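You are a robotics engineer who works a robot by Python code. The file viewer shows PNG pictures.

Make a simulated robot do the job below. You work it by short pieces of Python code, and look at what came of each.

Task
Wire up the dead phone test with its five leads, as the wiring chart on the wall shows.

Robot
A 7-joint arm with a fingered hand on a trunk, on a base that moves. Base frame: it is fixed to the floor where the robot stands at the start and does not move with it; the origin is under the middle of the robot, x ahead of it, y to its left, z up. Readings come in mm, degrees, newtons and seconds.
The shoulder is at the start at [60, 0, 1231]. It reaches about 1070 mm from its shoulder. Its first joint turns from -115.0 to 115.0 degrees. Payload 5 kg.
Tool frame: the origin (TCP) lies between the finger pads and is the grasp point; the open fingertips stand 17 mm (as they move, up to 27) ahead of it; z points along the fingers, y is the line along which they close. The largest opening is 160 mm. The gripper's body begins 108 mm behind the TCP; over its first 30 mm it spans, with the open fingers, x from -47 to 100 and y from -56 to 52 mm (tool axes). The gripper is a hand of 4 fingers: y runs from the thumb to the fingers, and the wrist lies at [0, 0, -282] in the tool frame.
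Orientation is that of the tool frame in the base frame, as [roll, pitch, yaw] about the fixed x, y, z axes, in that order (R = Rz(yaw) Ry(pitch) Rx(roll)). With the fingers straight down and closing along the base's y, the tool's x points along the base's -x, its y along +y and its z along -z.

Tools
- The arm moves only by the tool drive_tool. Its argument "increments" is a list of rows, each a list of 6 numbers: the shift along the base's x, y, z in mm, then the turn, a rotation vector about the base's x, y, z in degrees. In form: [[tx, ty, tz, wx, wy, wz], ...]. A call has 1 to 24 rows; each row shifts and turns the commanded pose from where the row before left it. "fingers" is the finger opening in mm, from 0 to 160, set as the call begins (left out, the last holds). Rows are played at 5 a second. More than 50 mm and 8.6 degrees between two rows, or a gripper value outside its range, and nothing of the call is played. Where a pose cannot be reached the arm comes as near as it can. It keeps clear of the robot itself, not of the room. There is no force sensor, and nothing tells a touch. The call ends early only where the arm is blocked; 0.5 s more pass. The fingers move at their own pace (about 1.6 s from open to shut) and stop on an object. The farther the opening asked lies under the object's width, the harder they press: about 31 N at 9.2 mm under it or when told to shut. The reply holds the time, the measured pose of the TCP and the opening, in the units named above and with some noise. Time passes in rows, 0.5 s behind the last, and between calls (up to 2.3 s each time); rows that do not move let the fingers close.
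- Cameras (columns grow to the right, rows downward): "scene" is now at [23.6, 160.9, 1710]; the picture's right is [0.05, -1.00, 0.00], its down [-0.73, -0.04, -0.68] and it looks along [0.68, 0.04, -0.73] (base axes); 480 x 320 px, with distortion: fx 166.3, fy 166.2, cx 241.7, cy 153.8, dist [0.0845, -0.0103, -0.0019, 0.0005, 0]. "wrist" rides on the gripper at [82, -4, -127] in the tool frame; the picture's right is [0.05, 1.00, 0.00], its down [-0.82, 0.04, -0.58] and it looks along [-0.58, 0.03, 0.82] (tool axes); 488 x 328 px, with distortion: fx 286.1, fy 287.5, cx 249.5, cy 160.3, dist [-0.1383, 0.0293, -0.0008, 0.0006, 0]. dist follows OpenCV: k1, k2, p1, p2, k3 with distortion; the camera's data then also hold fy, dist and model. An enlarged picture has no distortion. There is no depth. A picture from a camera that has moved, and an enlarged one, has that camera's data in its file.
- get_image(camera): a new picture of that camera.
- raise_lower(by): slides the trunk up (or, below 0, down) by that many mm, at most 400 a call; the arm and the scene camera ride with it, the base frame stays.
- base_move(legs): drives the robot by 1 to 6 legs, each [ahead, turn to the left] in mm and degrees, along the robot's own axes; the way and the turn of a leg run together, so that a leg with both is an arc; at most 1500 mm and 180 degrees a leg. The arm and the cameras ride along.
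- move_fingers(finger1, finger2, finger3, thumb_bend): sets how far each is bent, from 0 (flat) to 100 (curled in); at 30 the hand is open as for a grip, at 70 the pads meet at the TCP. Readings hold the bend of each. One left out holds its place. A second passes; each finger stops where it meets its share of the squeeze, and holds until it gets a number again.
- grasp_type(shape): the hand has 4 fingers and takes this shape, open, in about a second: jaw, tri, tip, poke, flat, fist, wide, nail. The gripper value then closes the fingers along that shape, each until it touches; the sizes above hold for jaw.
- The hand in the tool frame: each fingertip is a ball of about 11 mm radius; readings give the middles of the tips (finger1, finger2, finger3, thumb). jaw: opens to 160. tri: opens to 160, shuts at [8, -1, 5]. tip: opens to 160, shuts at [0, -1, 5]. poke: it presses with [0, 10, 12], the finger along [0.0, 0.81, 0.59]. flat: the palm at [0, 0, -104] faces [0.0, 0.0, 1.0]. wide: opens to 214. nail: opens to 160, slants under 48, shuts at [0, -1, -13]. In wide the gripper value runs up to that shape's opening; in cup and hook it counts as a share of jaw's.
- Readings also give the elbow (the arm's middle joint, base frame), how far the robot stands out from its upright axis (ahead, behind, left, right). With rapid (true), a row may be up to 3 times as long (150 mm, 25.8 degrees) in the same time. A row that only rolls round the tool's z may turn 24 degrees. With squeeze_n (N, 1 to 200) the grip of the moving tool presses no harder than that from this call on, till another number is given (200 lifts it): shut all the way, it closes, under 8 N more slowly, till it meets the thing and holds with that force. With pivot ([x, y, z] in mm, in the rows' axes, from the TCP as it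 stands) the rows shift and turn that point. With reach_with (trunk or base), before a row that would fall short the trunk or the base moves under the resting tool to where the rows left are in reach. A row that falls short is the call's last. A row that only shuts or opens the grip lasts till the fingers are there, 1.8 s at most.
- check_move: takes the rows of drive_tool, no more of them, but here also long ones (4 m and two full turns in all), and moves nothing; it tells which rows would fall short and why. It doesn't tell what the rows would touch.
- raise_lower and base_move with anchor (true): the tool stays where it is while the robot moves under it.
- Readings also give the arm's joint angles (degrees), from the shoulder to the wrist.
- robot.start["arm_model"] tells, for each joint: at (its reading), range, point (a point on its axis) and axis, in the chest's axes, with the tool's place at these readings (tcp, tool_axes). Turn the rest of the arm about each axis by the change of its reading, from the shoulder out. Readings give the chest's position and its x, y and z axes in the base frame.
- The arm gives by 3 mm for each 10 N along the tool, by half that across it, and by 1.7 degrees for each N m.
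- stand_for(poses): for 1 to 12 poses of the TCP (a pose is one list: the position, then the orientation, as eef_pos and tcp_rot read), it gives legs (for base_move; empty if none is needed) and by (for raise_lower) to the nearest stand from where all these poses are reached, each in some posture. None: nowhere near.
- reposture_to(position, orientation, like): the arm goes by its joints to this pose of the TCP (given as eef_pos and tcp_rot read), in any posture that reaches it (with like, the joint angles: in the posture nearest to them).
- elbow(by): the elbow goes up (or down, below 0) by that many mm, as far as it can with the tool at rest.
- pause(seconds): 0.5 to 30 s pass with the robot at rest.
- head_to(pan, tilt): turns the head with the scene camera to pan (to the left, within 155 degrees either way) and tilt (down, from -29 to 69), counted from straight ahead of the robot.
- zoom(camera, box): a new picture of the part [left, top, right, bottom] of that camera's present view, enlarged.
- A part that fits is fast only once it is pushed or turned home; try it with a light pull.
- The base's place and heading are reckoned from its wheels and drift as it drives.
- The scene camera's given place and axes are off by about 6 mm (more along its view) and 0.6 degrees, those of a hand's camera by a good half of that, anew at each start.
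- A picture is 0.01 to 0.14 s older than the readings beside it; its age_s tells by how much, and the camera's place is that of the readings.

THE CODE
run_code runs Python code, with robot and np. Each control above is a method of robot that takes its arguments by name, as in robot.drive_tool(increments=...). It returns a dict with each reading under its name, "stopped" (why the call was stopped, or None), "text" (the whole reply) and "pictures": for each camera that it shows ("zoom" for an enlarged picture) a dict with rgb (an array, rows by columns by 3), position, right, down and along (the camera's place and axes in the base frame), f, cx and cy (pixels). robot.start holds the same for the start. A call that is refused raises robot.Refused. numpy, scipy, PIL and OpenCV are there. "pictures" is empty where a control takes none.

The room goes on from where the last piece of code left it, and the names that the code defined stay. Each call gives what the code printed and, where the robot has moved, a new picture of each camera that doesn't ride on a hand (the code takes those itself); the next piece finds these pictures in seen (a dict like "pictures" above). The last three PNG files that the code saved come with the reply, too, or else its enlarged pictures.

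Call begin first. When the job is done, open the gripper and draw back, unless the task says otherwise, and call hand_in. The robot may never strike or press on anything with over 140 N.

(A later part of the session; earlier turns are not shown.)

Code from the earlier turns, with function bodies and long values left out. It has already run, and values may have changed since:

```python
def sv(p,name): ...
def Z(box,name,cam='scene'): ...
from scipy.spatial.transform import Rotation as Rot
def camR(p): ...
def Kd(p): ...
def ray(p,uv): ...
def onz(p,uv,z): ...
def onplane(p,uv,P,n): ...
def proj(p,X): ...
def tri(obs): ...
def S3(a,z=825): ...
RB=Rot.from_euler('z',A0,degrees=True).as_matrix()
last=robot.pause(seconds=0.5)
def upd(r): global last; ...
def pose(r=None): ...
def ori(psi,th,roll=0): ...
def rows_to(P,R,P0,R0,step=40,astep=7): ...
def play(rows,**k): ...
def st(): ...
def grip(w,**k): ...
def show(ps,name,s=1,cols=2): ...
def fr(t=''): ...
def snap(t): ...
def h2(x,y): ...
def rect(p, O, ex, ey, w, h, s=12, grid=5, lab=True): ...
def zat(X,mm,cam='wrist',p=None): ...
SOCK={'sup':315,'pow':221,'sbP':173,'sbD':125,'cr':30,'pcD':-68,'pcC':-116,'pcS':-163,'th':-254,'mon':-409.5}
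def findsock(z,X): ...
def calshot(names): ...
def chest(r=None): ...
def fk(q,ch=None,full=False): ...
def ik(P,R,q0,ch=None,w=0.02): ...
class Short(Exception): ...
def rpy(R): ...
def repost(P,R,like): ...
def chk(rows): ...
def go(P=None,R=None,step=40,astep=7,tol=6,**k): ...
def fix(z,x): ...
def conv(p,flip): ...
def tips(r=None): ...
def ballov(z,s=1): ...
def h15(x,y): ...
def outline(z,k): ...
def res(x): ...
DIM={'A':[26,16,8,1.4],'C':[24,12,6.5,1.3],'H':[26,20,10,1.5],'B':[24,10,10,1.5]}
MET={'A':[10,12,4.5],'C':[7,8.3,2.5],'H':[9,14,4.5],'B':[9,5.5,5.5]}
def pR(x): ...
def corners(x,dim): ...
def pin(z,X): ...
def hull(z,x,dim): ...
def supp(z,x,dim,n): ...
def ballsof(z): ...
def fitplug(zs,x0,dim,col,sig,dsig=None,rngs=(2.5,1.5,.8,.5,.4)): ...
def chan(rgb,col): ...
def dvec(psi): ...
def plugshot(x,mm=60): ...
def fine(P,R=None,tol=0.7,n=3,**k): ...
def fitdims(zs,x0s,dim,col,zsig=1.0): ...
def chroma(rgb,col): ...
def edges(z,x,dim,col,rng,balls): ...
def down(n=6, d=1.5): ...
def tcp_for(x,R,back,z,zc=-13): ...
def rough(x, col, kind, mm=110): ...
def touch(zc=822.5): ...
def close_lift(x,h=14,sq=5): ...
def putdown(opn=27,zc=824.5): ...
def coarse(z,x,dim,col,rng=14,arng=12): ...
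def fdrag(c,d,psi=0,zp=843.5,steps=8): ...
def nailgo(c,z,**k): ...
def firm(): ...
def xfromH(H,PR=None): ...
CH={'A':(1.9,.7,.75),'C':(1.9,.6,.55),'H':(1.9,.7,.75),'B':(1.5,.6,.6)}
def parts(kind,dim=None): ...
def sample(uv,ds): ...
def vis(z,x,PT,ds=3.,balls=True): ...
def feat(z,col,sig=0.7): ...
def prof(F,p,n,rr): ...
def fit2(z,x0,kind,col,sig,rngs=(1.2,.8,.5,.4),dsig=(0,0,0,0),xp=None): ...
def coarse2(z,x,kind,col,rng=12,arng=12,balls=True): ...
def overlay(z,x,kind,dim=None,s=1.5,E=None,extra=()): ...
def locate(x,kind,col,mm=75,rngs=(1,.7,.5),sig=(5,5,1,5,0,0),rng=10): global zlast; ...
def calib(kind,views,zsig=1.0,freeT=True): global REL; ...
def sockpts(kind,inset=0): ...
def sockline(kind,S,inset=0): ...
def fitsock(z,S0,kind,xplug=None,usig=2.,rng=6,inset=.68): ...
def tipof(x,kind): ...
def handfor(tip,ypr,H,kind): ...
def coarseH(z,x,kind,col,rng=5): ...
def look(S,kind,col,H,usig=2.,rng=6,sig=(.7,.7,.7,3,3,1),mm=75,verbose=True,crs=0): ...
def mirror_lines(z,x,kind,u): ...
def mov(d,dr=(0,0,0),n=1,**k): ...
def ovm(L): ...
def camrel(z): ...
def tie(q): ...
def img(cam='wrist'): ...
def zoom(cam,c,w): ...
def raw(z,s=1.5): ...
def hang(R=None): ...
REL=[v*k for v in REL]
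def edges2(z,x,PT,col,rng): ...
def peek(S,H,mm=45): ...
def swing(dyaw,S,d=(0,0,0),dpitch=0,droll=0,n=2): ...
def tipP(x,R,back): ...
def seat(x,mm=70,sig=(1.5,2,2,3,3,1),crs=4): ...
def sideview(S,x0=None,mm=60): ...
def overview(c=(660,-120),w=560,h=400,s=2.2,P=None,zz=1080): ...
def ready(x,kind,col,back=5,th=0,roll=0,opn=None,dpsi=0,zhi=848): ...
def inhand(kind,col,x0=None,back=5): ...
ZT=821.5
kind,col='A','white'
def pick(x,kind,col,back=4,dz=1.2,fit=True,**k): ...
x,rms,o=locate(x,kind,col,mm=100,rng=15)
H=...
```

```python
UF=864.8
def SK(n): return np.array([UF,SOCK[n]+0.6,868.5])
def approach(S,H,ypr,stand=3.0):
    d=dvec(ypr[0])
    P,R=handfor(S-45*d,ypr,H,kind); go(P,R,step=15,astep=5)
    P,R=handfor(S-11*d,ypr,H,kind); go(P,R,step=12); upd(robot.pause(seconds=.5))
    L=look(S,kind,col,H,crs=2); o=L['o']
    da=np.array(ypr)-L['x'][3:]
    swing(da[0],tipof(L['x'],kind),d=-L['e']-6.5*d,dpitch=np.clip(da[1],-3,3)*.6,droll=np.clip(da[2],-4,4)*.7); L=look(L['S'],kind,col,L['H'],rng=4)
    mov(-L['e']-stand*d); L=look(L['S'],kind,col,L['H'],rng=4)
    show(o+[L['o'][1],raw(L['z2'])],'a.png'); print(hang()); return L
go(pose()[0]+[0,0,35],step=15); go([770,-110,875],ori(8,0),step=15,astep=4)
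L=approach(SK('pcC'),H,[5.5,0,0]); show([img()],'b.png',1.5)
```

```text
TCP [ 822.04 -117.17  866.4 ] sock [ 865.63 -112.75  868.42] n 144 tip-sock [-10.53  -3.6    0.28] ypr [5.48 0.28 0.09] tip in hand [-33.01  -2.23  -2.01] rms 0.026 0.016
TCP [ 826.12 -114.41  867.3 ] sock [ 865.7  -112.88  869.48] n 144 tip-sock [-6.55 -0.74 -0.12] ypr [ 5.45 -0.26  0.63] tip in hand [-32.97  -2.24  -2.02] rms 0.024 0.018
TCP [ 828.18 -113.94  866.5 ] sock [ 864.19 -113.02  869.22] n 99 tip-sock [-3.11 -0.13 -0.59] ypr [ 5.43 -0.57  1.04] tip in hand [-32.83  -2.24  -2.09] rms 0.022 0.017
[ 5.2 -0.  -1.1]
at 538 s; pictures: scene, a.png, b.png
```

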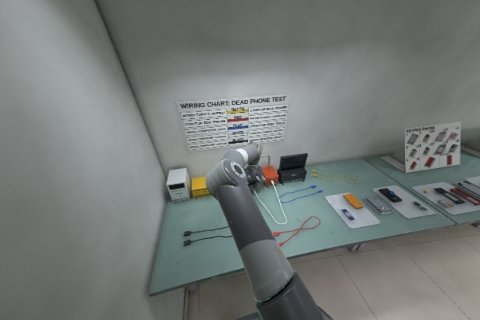

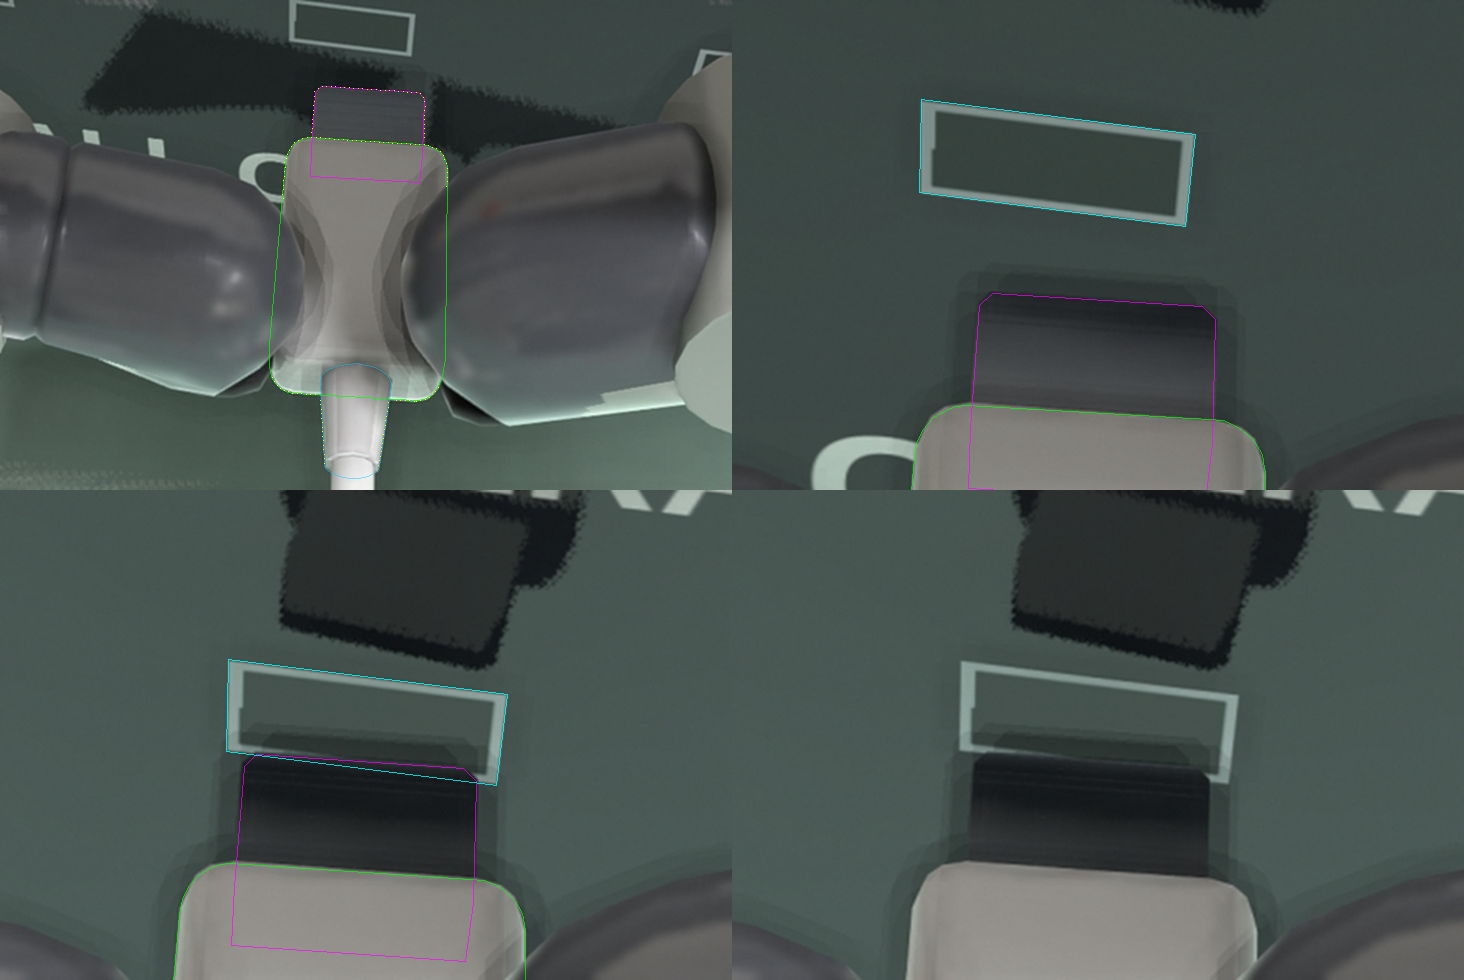

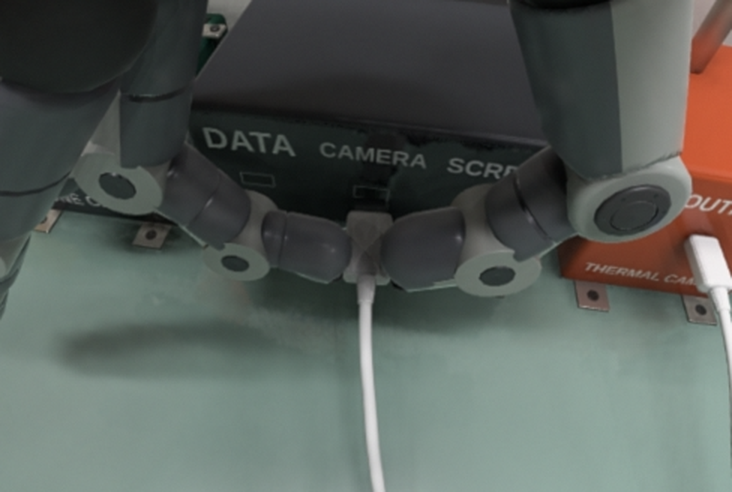

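```python
S=L['S']; H=L['H']; o=[]
mov([2.5,0.1,0]); L=look(S,kind,col,H,rng=3); o.append(raw(L['z2']))
for i in range(3):
    mov([2,0.1 if i else -L['e'][1]*.7,0]); o.append(peek(S,H))
show(o,'a.png')
```

```text
TCP [ 830.51 -112.29  867.3 ] sock [ 864.24 -110.96  869.22] n 86 tip-sock [-0.65 -0.54  0.17] ypr [ 5.41 -0.04  1.02] tip in hand [-33.01  -2.25  -2.05] rms 0.019 0.021
TCP [ 833.11 -114.    867.2 ] hand [ 5.2 -0.  -1.1] sock [ 864.47 -113.81  869.93] 75 tip-sock [ 1.56  0.59 -0.63] ypr [ 5.39 -0.6   1.44] tip in hand [-32.86  -2.24  -2.06]
TCP [ 834.66 -113.46  865.9 ] hand [ 5.2  0.1 -1.1] sock [ 864.51 -113.05  868.38] 71 tip-sock [ 2.91  0.31 -1.92] ypr [ 5.45 -2.84  1.15] tip in hand [-32.69  -2.26  -0.46]
TCP [ 834.75 -112.86  866.7 ] hand [ 5.2 -0.  -1.1] sock [ 864.13 -112.09  868.28] 42 tip-sock [ 3.35  0.06 -1.13] ypr [ 5.52 -3.03  1.63] tip in hand [-32.67  -2.15  -0.41]
at 540 s; pictures: scene, a.png
```

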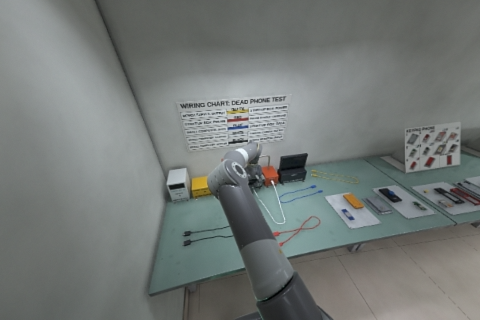

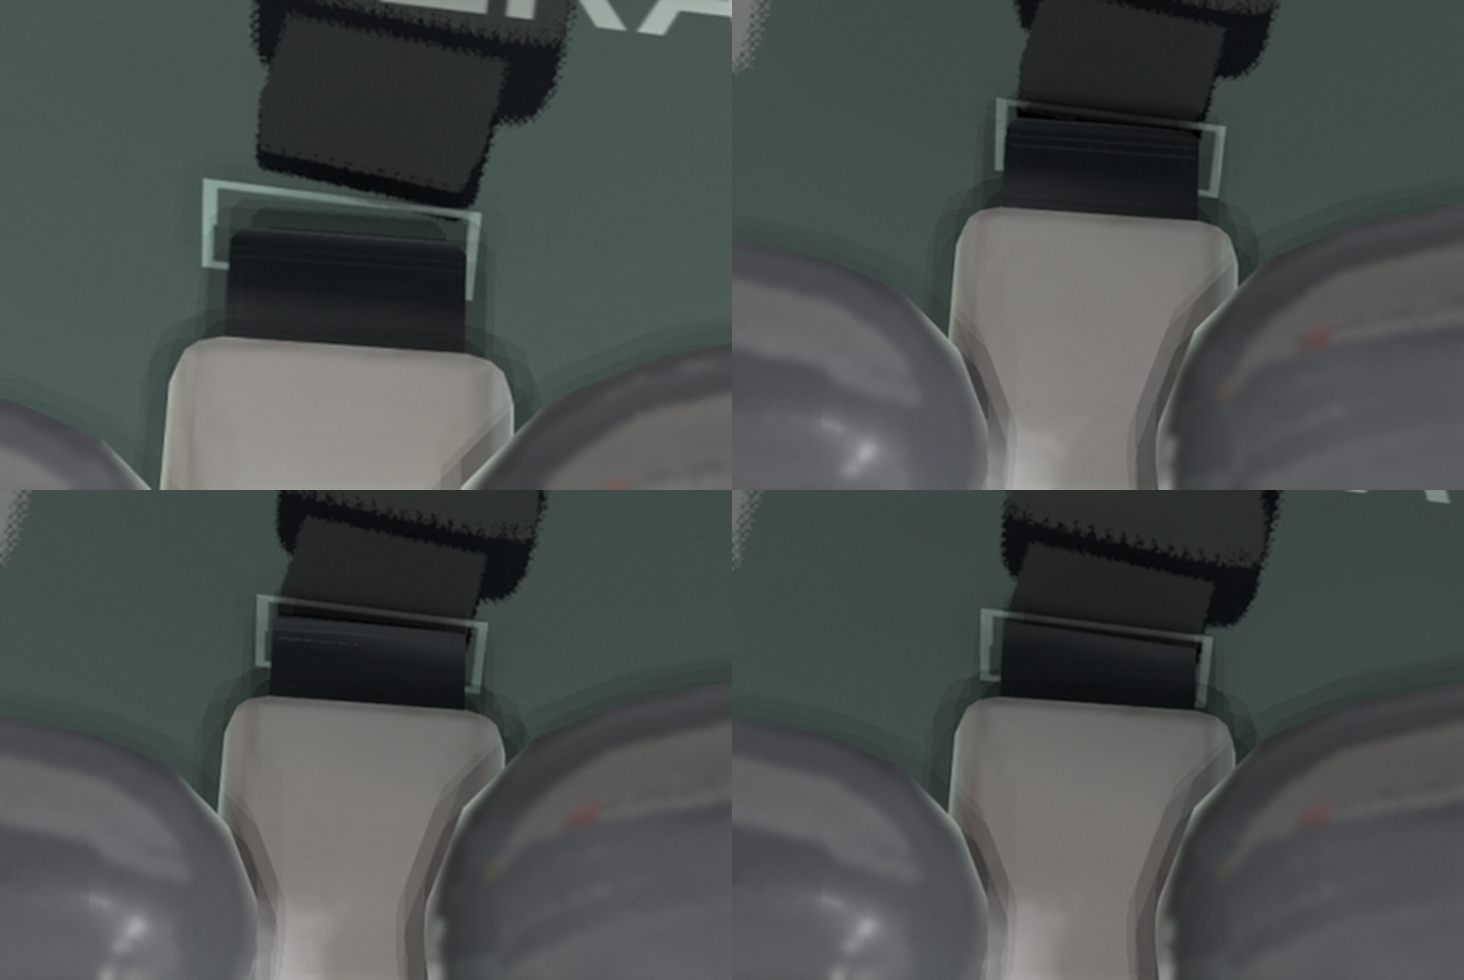

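```python
o=[]
mov([0,0,-1.5]); o.append(peek(S,H))
for i in range(3):
    mov([1.6,0.1,0]); o.append(peek(S,H))
show(o,'a.png')
```

```text
TCP [ 834.75 -112.86  866.4 ] hand [ 5.2  0.1 -1.1] sock [ 864.02 -112.04  868.41] 42 tip-sock [ 3.48  0.03 -1.23] ypr [ 5.51 -2.5   1.66] tip in hand [-32.69  -2.14  -0.69]
TCP [ 837.82 -113.14  866.2 ] hand [ 5.3  0.1 -1.1] sock [ 865.21 -112.41  869.09] 37 tip-sock [ 5.35  0.17 -2.1 ] ypr [ 5.6  -2.5   1.69] tip in hand [-32.68  -2.13  -0.69]
TCP [ 838.33 -113.2   865.9 ] hand [ 5.3 -0.  -1.1] sock [ 865.45 -112.48  868.42] 35 tip-sock [ 5.6   0.2  -1.73] ypr [ 5.62 -2.51  1.58] tip in hand [-32.67  -2.12  -0.74]
TCP [ 838.23 -112.22  865.  ] hand [ 5.3 -0.  -1.1] sock [ 864.59 -111.49  867.63] 31 tip-sock [ 6.35  0.27 -1.9 ] ypr [ 5.64 -2.58  0.95] tip in hand [-32.67  -2.04  -0.69]
at 542 s; pictures: scene, a.png
```

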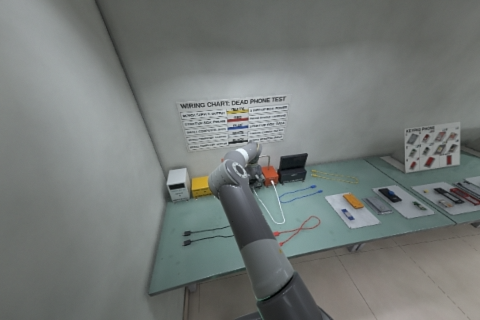

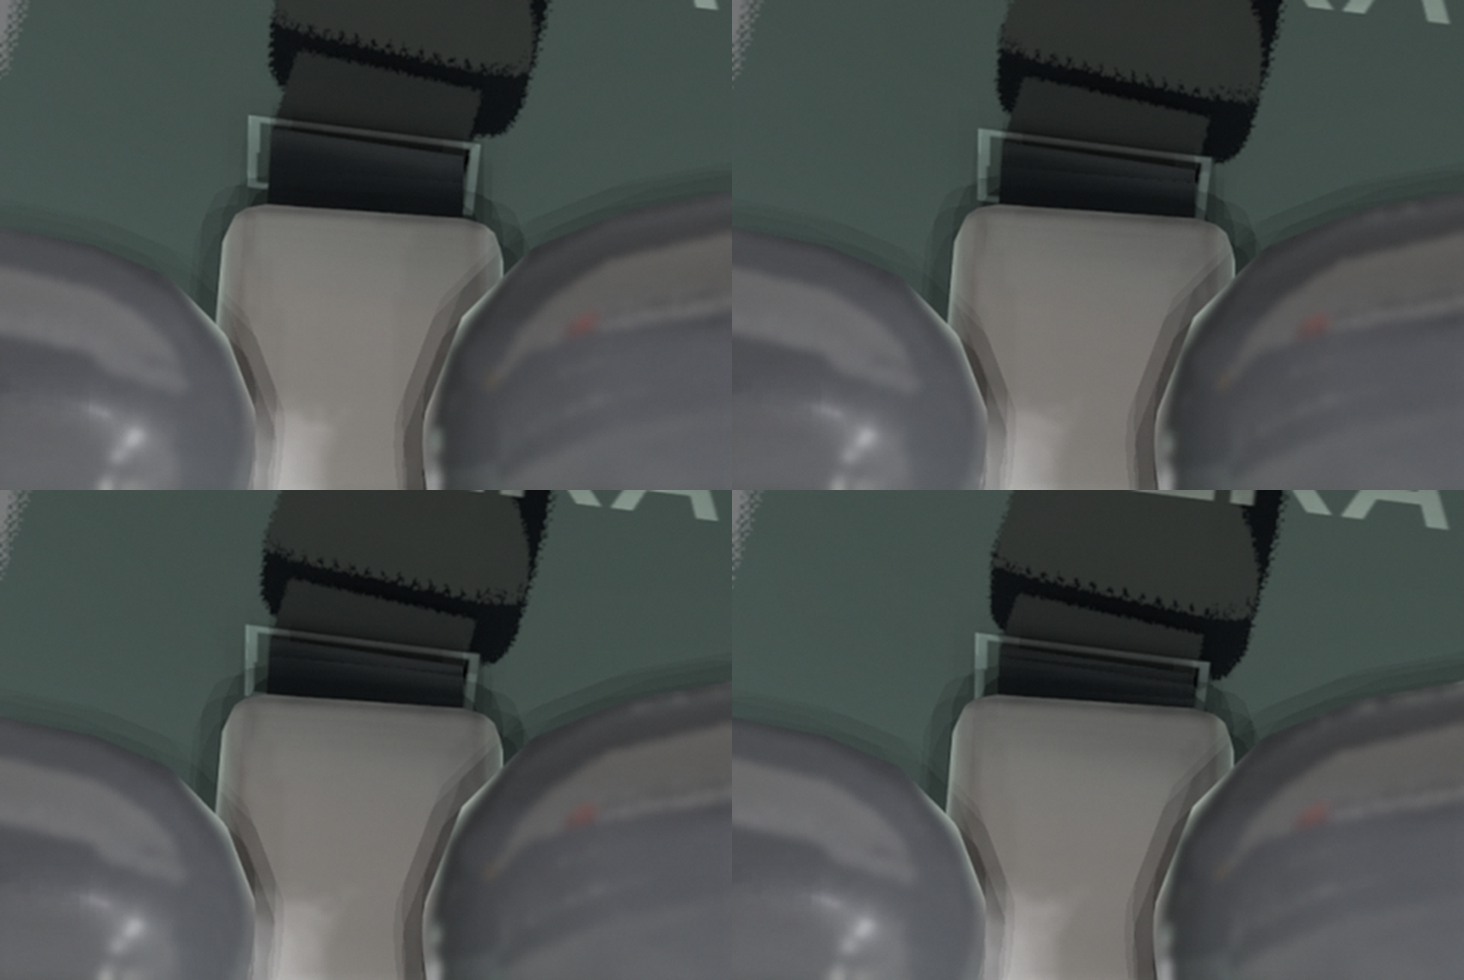

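```python
o=[]
for i in range(4):
    mov([1.5,0.0,0]); o.append(peek(S,H))
    if hang()[0]>6.6: break
show(o,'a.png')
```

```text
TCP [ 839.81 -113.49  865.4 ] hand [ 5.3 -0.  -1.1] sock [ 864.61 -113.    870.36] 35 tip-sock [ 7.91  0.44 -4.26] ypr [ 5.57 -2.6   1.41] tip in hand [-32.66  -2.11  -0.66]
TCP [ 840.   -113.55  865.4 ] hand [ 5.4 -0.1 -1.2] sock [ 864.23 -112.97  870.91] 35 tip-sock [ 8.51  0.45 -4.84] ypr [ 5.67 -2.61  0.69] tip in hand [-32.69  -2.07  -0.68]
TCP [ 842.41 -113.93  866.5 ] hand [ 5.5 -0.1 -1.2] sock [ 864.17 -111.22  870.51] 36 tip-sock [10.91 -1.66 -3.19] ypr [ 5.7  -2.38  0.81] tip in hand [-32.63  -2.11  -0.84]
TCP [ 843.92 -111.59  864.7 ] hand [ 5.1 -0.  -1.3] sock [ 864.18 -114.31  870.76] 19 tip-sock [12.59  2.93 -5.88] ypr [ 4.61 -3.55 -0.04] tip in hand [-32.74  -2.71  -0.12]
at 545 s; pictures: scene, a.png
```

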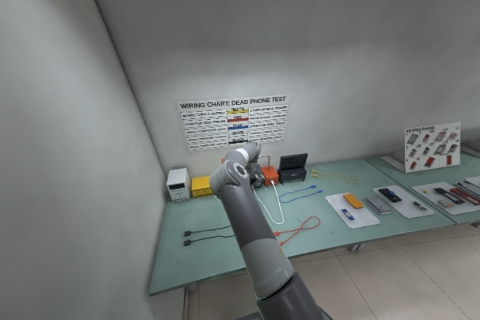

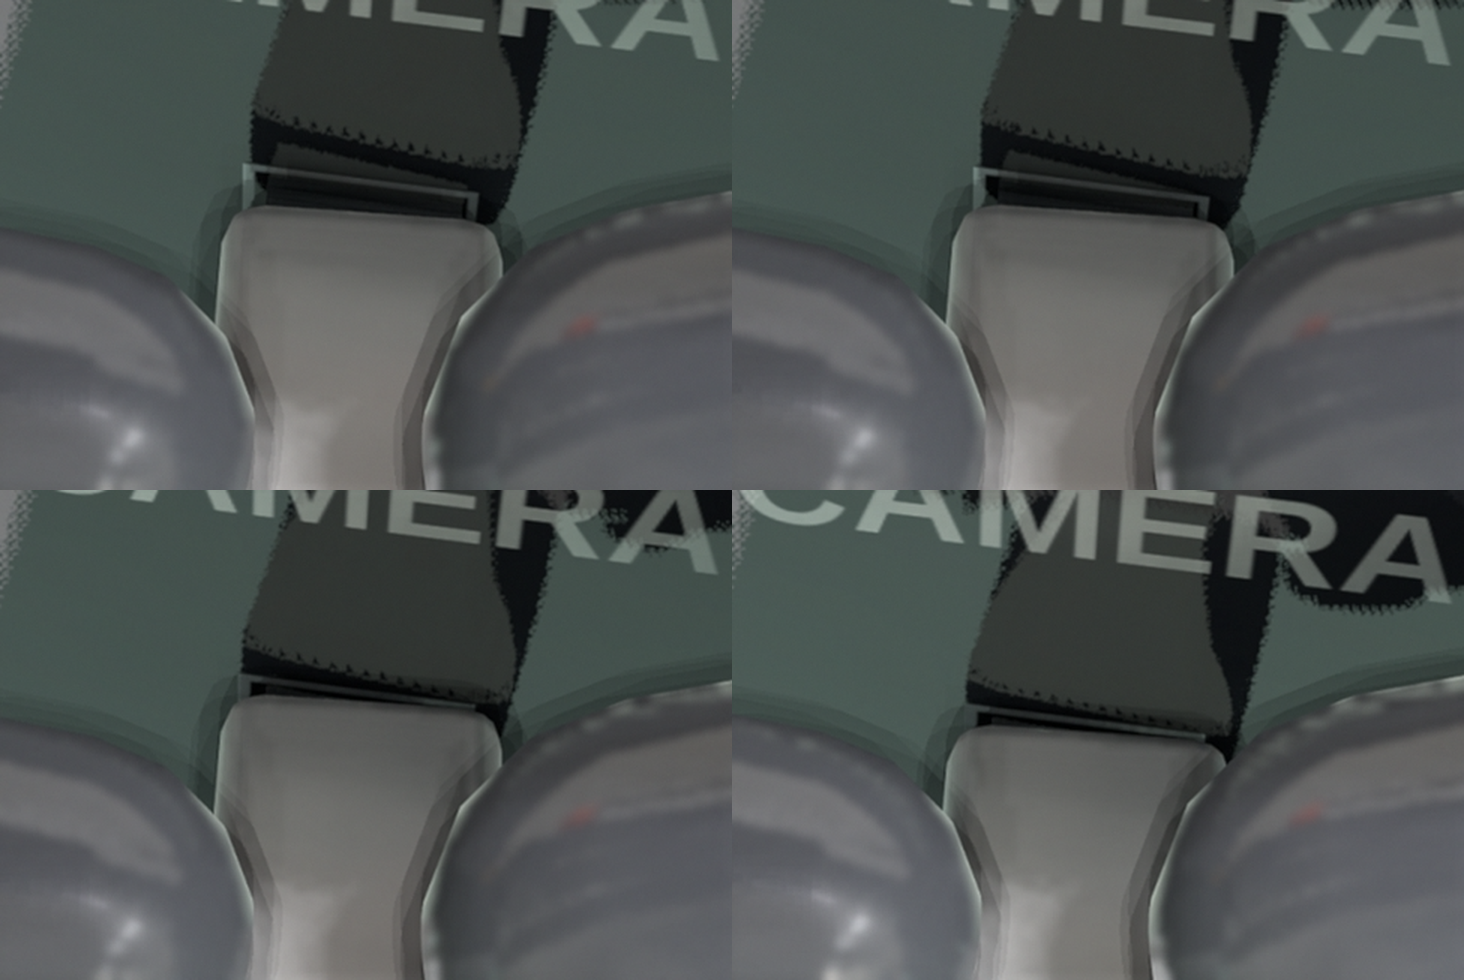

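```python
o=[]
for i in range(2):
    swing(-1,S,d=(1.2,0,0)); o.append(peek(S,H))
show(o,'a.png')
```

```text
TCP [ 844.08 -111.43  864.8 ] hand [ 4.3 -0.3 -1.3] sock [ 864.19 -111.51  869.69] 8 tip-sock [12.55  0.09 -4.97] ypr [ 4.08 -3.96 -2.91] tip in hand [-32.57  -2.45  -0.04]
TCP [ 845.16 -111.68  865.5 ] hand [ 3.3  0.2 -1.3] sock [ 864.19 -112.03  871.  ] 2 tip-sock [13.62 -0.11 -4.55] ypr [ 3.2  -2.27 -5.1 ] tip in hand [-32.57  -2.35  -0.79]
at 546 s; pictures: scene, a.png
```

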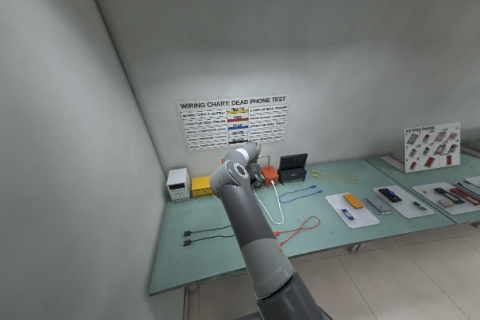

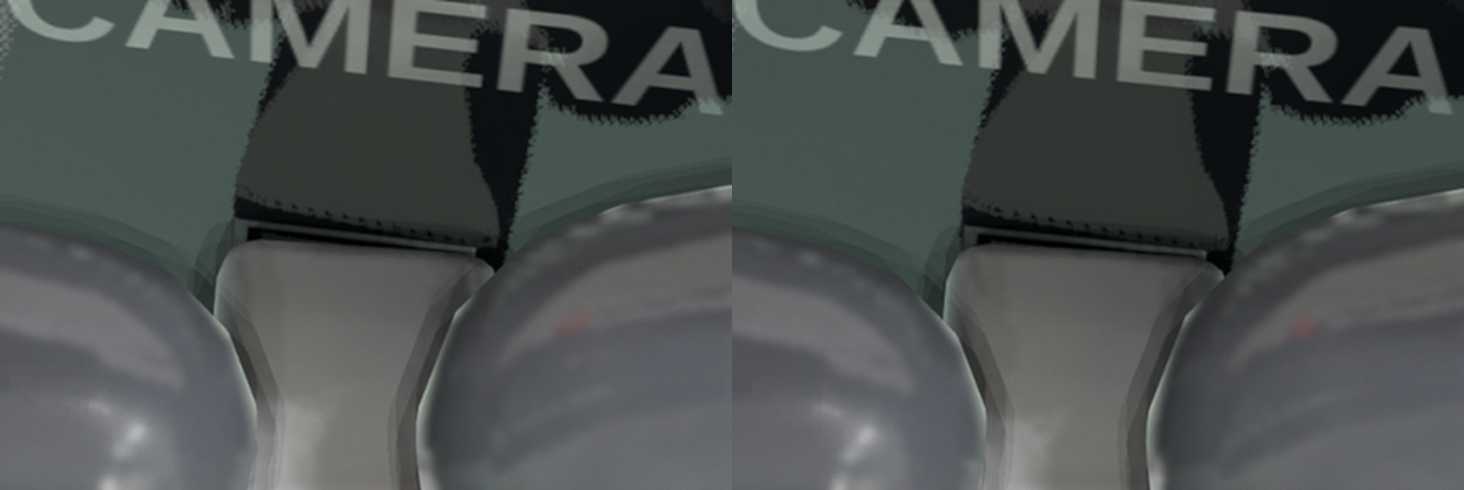

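```python
o=[]
swing(-1.5,S,dpitch=2); o.append(peek(S,H))
swing(-1.5,S); o.append(peek(S,H))
mov([1.5,0,0]); o.append(peek(S,H))
show(o,'a.png')
```

```text
TCP [ 845.19 -110.95  865.  ] hand [ 1.8  2.1 -1.3] sock [ 864.19 -114.39  871.13] 5 tip-sock [13.3   2.46 -1.76] ypr [ 2.03  3.15 -5.23] tip in hand [-32.39  -2.07  -3.13]
TCP [ 846.52 -111.71  865.  ] hand [ 0.2  1.7 -1.2] sock [ 864.19 -111.35  870.  ] 10 tip-sock [14.64 -2.25 -0.24] ypr [ 0.53  4.12 -3.07] tip in hand [-32.43  -2.08  -3.76]
TCP [ 846.52 -111.71  864.9 ] hand [ 0.2  1.7 -1.2] sock [ 864.19 -111.35  869.85] 10 tip-sock [14.62 -2.29 -0.98] ypr [ 0.5   2.57 -5.29] tip in hand [-32.39  -2.1   -2.97]
at 548 s; pictures: scene, a.png
```

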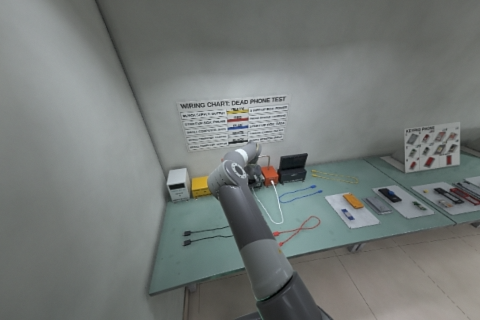

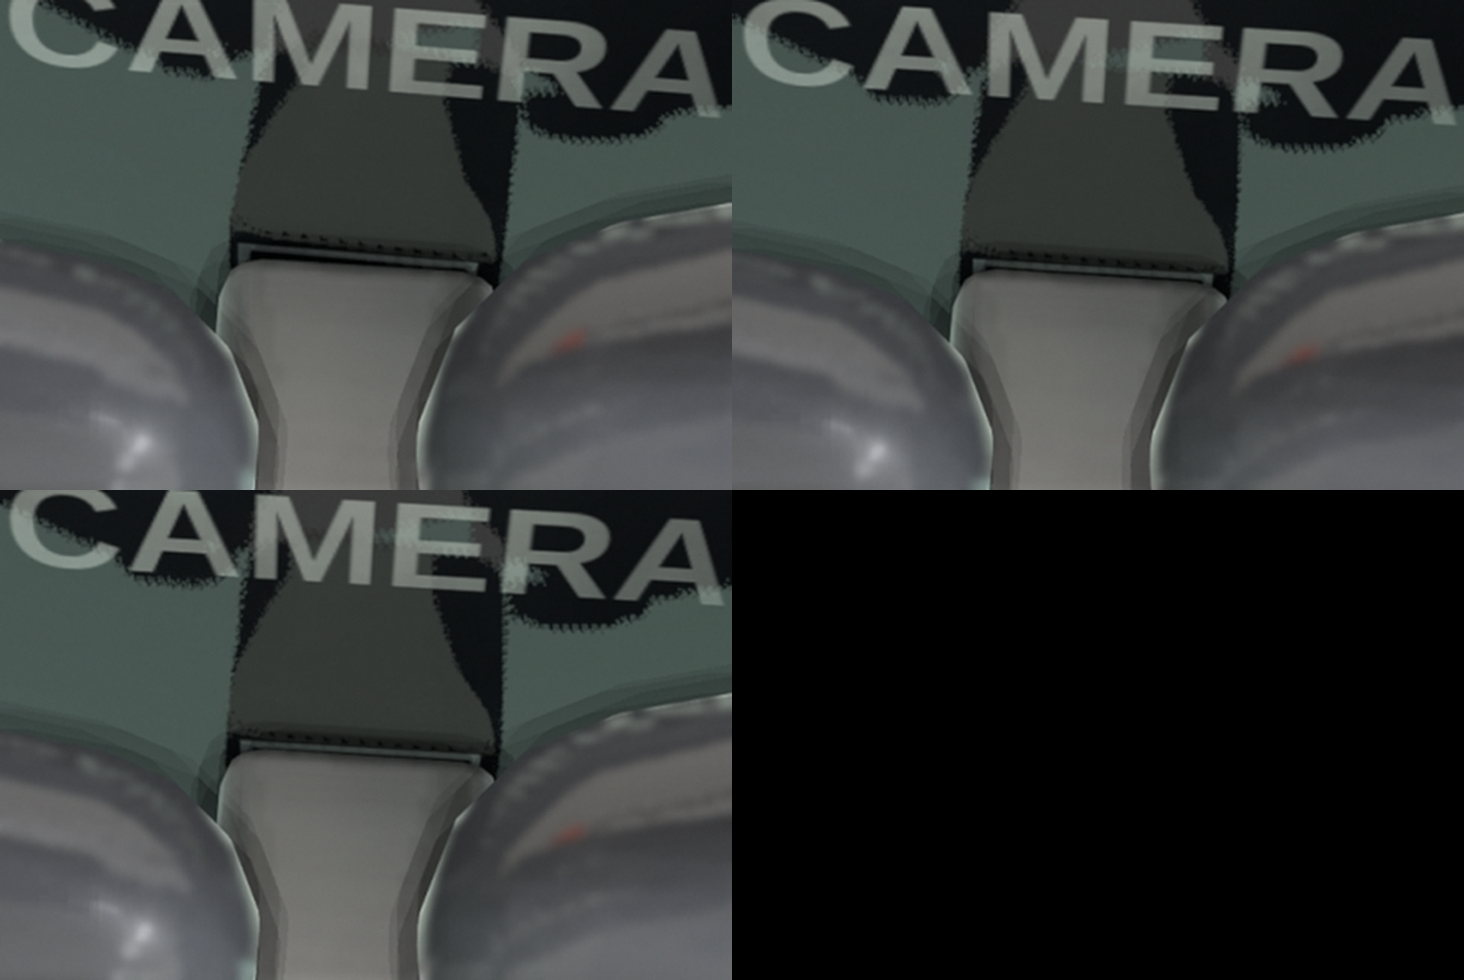

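```python
mov([-4.5,0,0],n=2); a=peek(S,H); grip(27,squeeze_n=200); upd(robot.pause(seconds=.5)); print(pose()[0]); b=raw(zat(S-[14,0,0],70))
mov([-8,0,25],n=3); mov([-40,0,15],n=2)
def inspect(S,dv=-82,psi=70):
    go([770,S[1]+dv*.5,915],ori(psi/2,5)); go([770,S[1]+dv,895],ori(psi,10)); grip(80); return sideview(S)
show([a,b]+inspect(S),'a.png')
```

```text
TCP [ 846.55 -111.62  865.  ] hand [ 0.1  1.9 -1.3] sock [ 864.19 -111.42  870.16] 11 tip-sock [14.53 -2.21 -0.56] ypr [ 0.31  3.52 -3.75] tip in hand [-32.3   -2.15  -3.48]
[ 848.6  -110.51  866.4 ]
plug [ 840.06 -112.85  866.09    0.87    1.77    0.83] front [ 868.52 -112.41  866.97] 0.010895170668655647
at 557 s; pictures: scene, a.png
```

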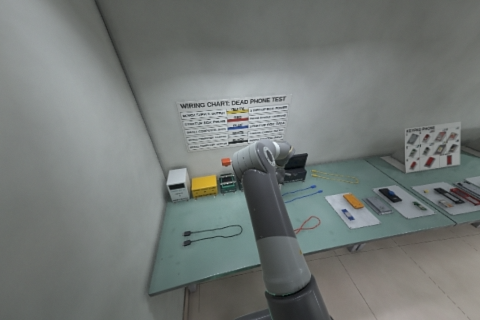

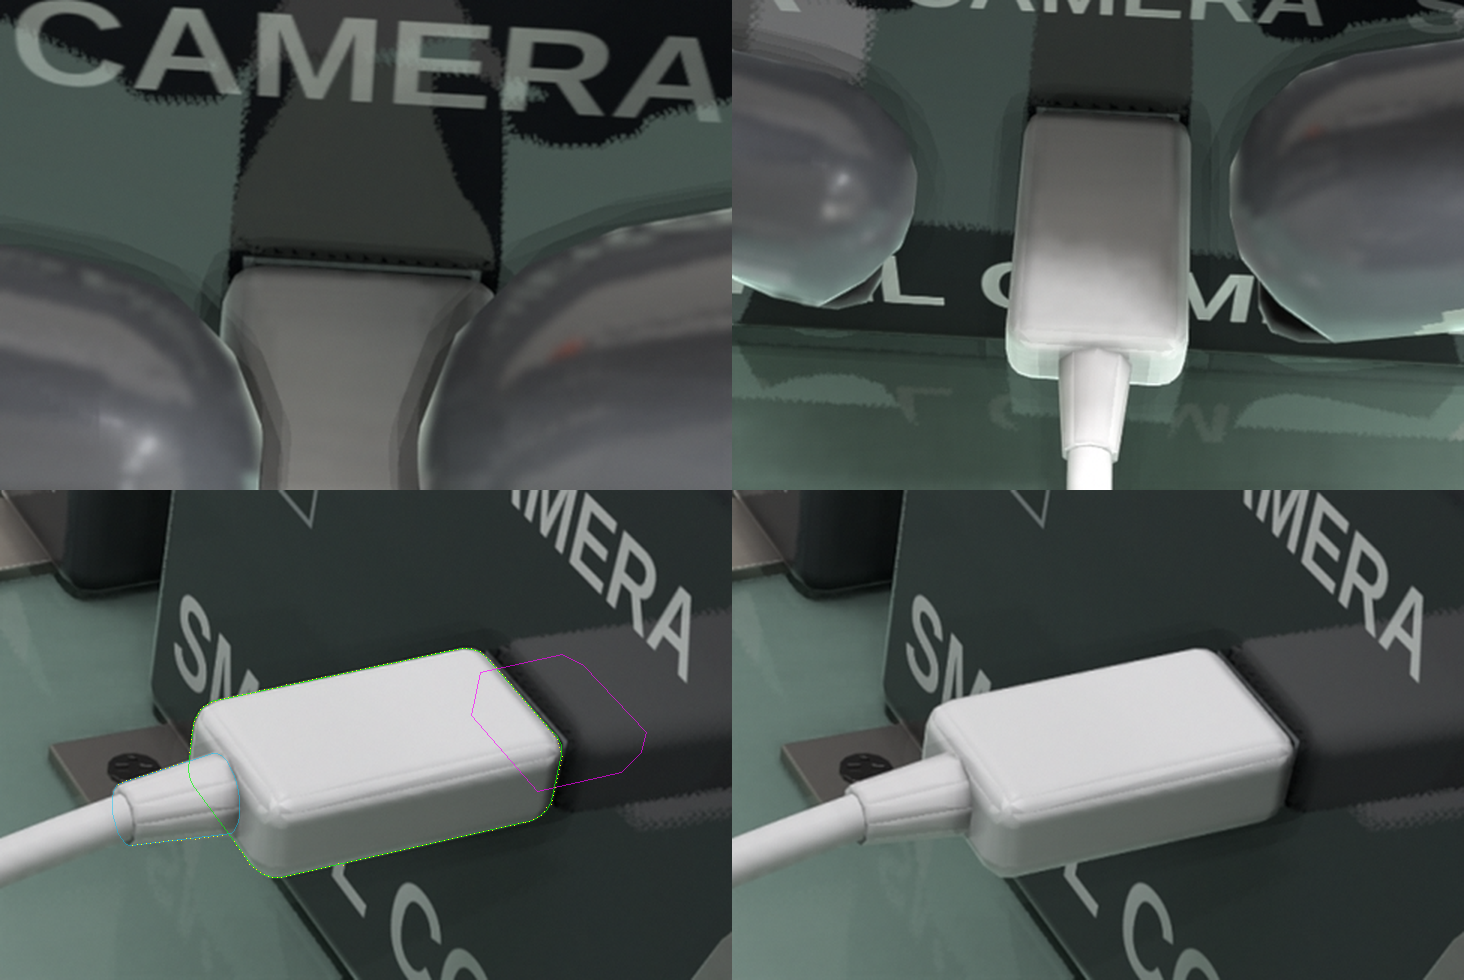

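```python
for q,k in (('A',.99),('C',.997)):
    DIM[q]=[v*k for v in DIM[q]]; MET[q]=[v*k for v in MET[q]]
go([720,-150,940],ori(70,0)); grip(70); go([625,235,880],ori(88,0)); st(); kind,col='H','black'
p=img(); zb1=zat([645,272,826],70,p=p); zb2=zat([597,272,826],70,p=p)
go([560,255,880],ori(20,0)); p2=img(); zb3=zat([645,272,826],70,p=p2)
show([rect(z,c,[1,0,0],[0,1,0],50,60,9) for z,c in ((zb1,[645,272,832]),(zb2,[597,272,832]),(zb3,[645,272,832]))],'a.png',1,3)
show([raw(p),raw(zb1),raw(p2),raw(zb3)],'b.png')
```

```text
P [625.77 234.67 880.1 ] z [ 0.   -0.01 -1.  ] y [-1.    0.03 -0.  ] w 70.4 q [-68.2, 46.5, -50.1, 104.7, -118.9, -59.9, 14.2] elb [ 302.27  234.79 1384.3 ] chest [  99.44  -32.76 1137.1 ]
at 565 s; pictures: scene, a.png, b.png
```

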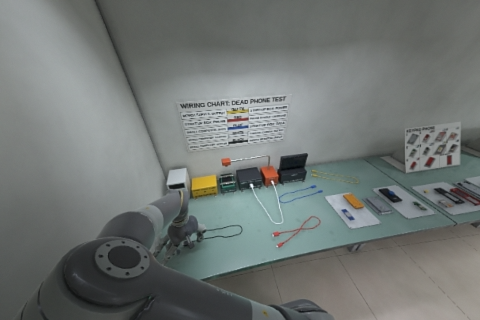

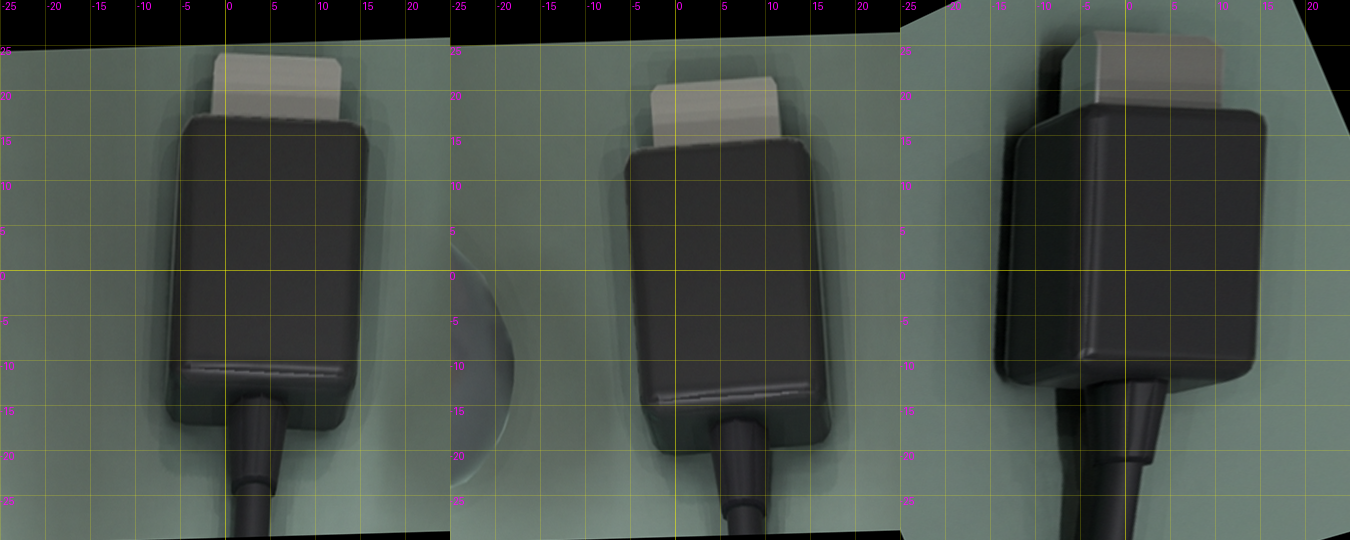

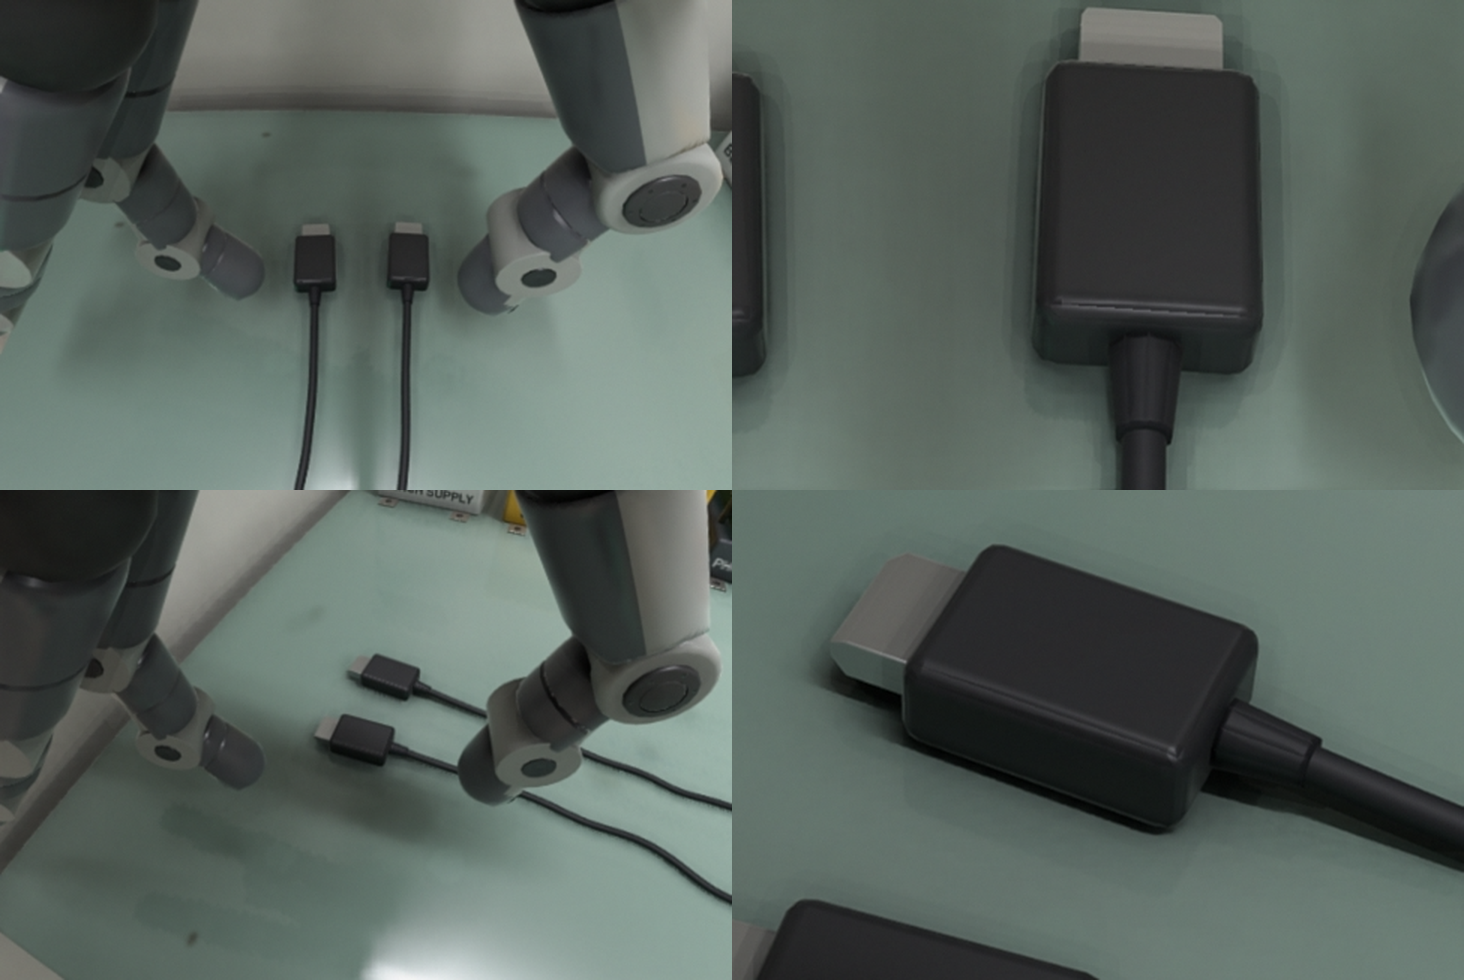

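```python
st(); print(last['stands out']); print(tips()); print(hang())
print('wall',[onz(p,((a+.5)/1.5-.5,(b+.5)/1.5-.5),ZT) for a,b in ((200,111),(366,111),(520,118))],[onz(p2,((a+.5)/1.5-.5,(b-490+.5)/1.5-.5),ZT) for a,b in ((340,503),(200,643))])
go([600,150,900],ori(60,0)); st()
```

```text
P [559.54 255.44 879.  ] z [-0.    0.01 -1.  ] y [-0.35  0.94  0.01] w 70.4 q [-81.7, 46.7, -58.3, 113.8, -110.4, -60.0, 79.4] elb [ 237.43  253.41 1386.  ] chest [  99.13  -32.45 1137.1 ]
[515.0, 302.0, 435.0, 345.0]
[[489.24 360.35 893.6 ]
 [543.76 298.94 874.07]
 [545.04 382.13 896.42]
 [575.69 211.57 875.23]]
[20.2  0.2  0.7]
wall [array([507.2 , 403.52, 821.5 ]), array([627.41, 404.64, 821.5 ]), array([738.59, 403.68, 821.5 ])] [array([853.31, 401.98, 821.5 ]), array([636.55, 404.06, 821.5 ])]
P [599.73 150.38 900.  ] z [ 0.01 -0.   -1.  ] y [-0.87  0.5  -0.01] w 70.4 q [-69.5, 40.9, -57.7, 116.3, -117.8, -57.6, 29.8] elb [ 285.74  205.09 1418.3 ] chest [  99.    -32.51 1137.1 ]
at 567 s; pictures: scene
```

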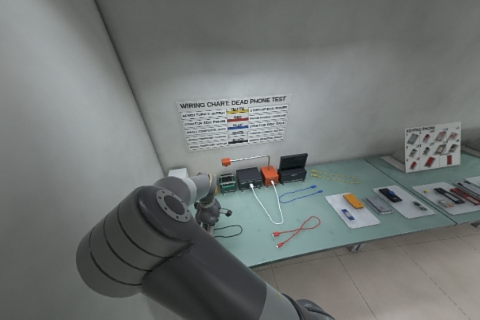

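```python
WALL=402.
_go1=go
def handpts(P,R):
    ft=np.array(last['fingertips']); th=ft[3][1]
    pts=[(p,12.) for p in ft]+[(np.array([0,th-46,-57.]),19.)]+[(np.array([x_,y_,-120.]),3.) for x_ in (-47,100) for y_ in (-56,52)]
    return [(P+R@p,r) for p,r in pts]
def go(P=None,R=None,step=40,astep=7,tol=6,**k):
    P0,R0=pose(); P=P0 if P is None else np.array(P,float); R=R0 if R is None else R
    rv=Rot.from_matrix(R@R0.T).as_rotvec()
    for t in np.linspace(.1,1,10):
        m=max(X[1]+r for X,r in handpts(P0+t*(P-P0),Rot.from_rotvec(t*rv).as_matrix()@R0))
        if m>WALL-4: raise Short('wall %.0f'%m)
    r=_go1(P,R,step,astep,tol,**k)
    if (RB.T@np.array(last['elbow']))[1]>230: print('elbow left',RB.T@np.array(last['elbow']))
    return r
go([640,120,980]); P=np.array([640,130,980.]); R=ori(80,0)
q,e=ik(P,R,[40,45,55,105,-90,60,-150]); print(q,e,fk(q,None,True)[2][3])
q2,e=ik(P,R,[5,30,20,105,-160,-50,-20]); print(q2,e,fk(q2,None,True)[2][3])
DIM['H']=[30,20.5,11,2.6]; MET['H']=[9.1,14,4.5]; CH['H']=(2.05,.55,1.25); R0_=list(REL)
o=calib('H',[(zb1,[648.5,260,0,87,0,0],'black'),(zb2,[604,257,0,94,0,0],'black'),(zb3,[649,261,0,87,0,0],'black')]); REL=R0_
show(o,'a.png',1,3)
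```

```text
[  33.33   43.12   70.68  108.02  -67.02   75.25 -135.93] 0.0025260891648233638 [ 408.16 -153.25 1410.51]
[ -24.62   21.74   -6.68  108.03 -161.    -58.9    41.79] 0.02494347976998742 [ 325.33   37.33 1481.79]
H [30.25 20.83 10.8   2.31  9.35 14.23  4.64  2.04  0.61  1.33  6.71  5.24  8.34] 0.026129235058669806
[[649.28 259.34 827.24  86.88   0.     0.  ]
 [603.31 257.04 826.61  93.94   0.     0.  ]
 [649.8  260.48 827.09  87.52   0.     0.  ]]
at 568 s; pictures: scene, a.png
```

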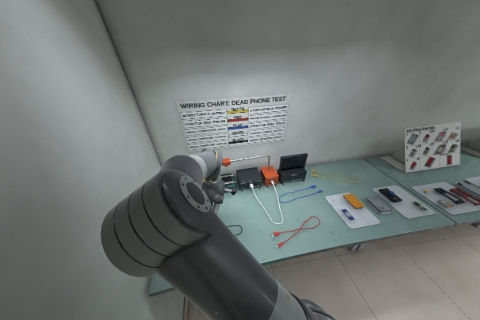

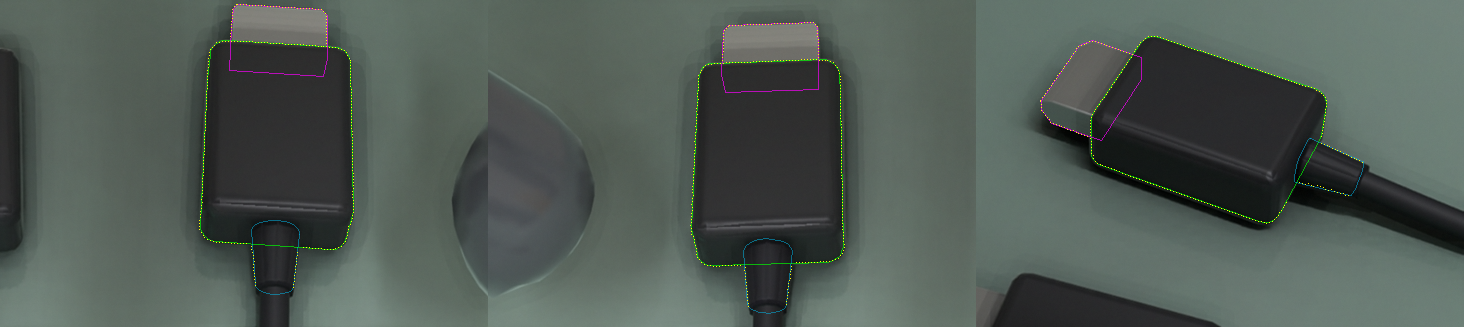

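```python
k=.982; DIM['H']=[v*k for v in DIM['H']]; MET['H']=[v*k for v in MET['H']]
go([660,-200,980],ori(85,0)); st(); go([760,-500,930],ori(85,0)); st(); grip(60)
kind,col='A','blue'
xA,rms,o1=locate([792,-511,0,-81,0,0],'A','blue',mm=100,rng=14); print(xA,rms)
xC,rms,o2=locate([746,-520,0,-81,0,0],'C','blue',mm=100,rng=14); print(xC,rms)
p=img(); show([o1,o2,raw(p),rect(p,[790,-480,826],[0,-1,0],[1,0,0],240,160,3,20)],'a.png')
```

```text
P [ 659.52 -198.63  979.9 ] z [ 0.  0. -1.] y [-1.    0.08 -0.  ] w 70.4 q [-25.7, 37.0, -57.9, 104.4, -124.1, -70.0, -23.0] elb [ 399.88   40.97 1433.2 ] chest [  99.19  -32.26 1137.1 ]
P [ 759.66 -501.42  933.9 ] z [ 0.   -0.01 -1.  ] y [-1.    0.09 -0.  ] w 70.4 q [24.7, 69.7, -42.7, 37.9, -110.4, -97.3, -15.4] elb [ 487.22 -215.72 1245.5 ] chest [  99.35  -32.73 1137.1 ]
[ 798.75 -497.44  813.54  -82.31    0.      0.  ] 0.051624925534718924
[ 750.66 -522.51  820.33  -80.54    0.      0.  ] 0.02843064600196142
at 574 s; pictures: scene, a.png
```

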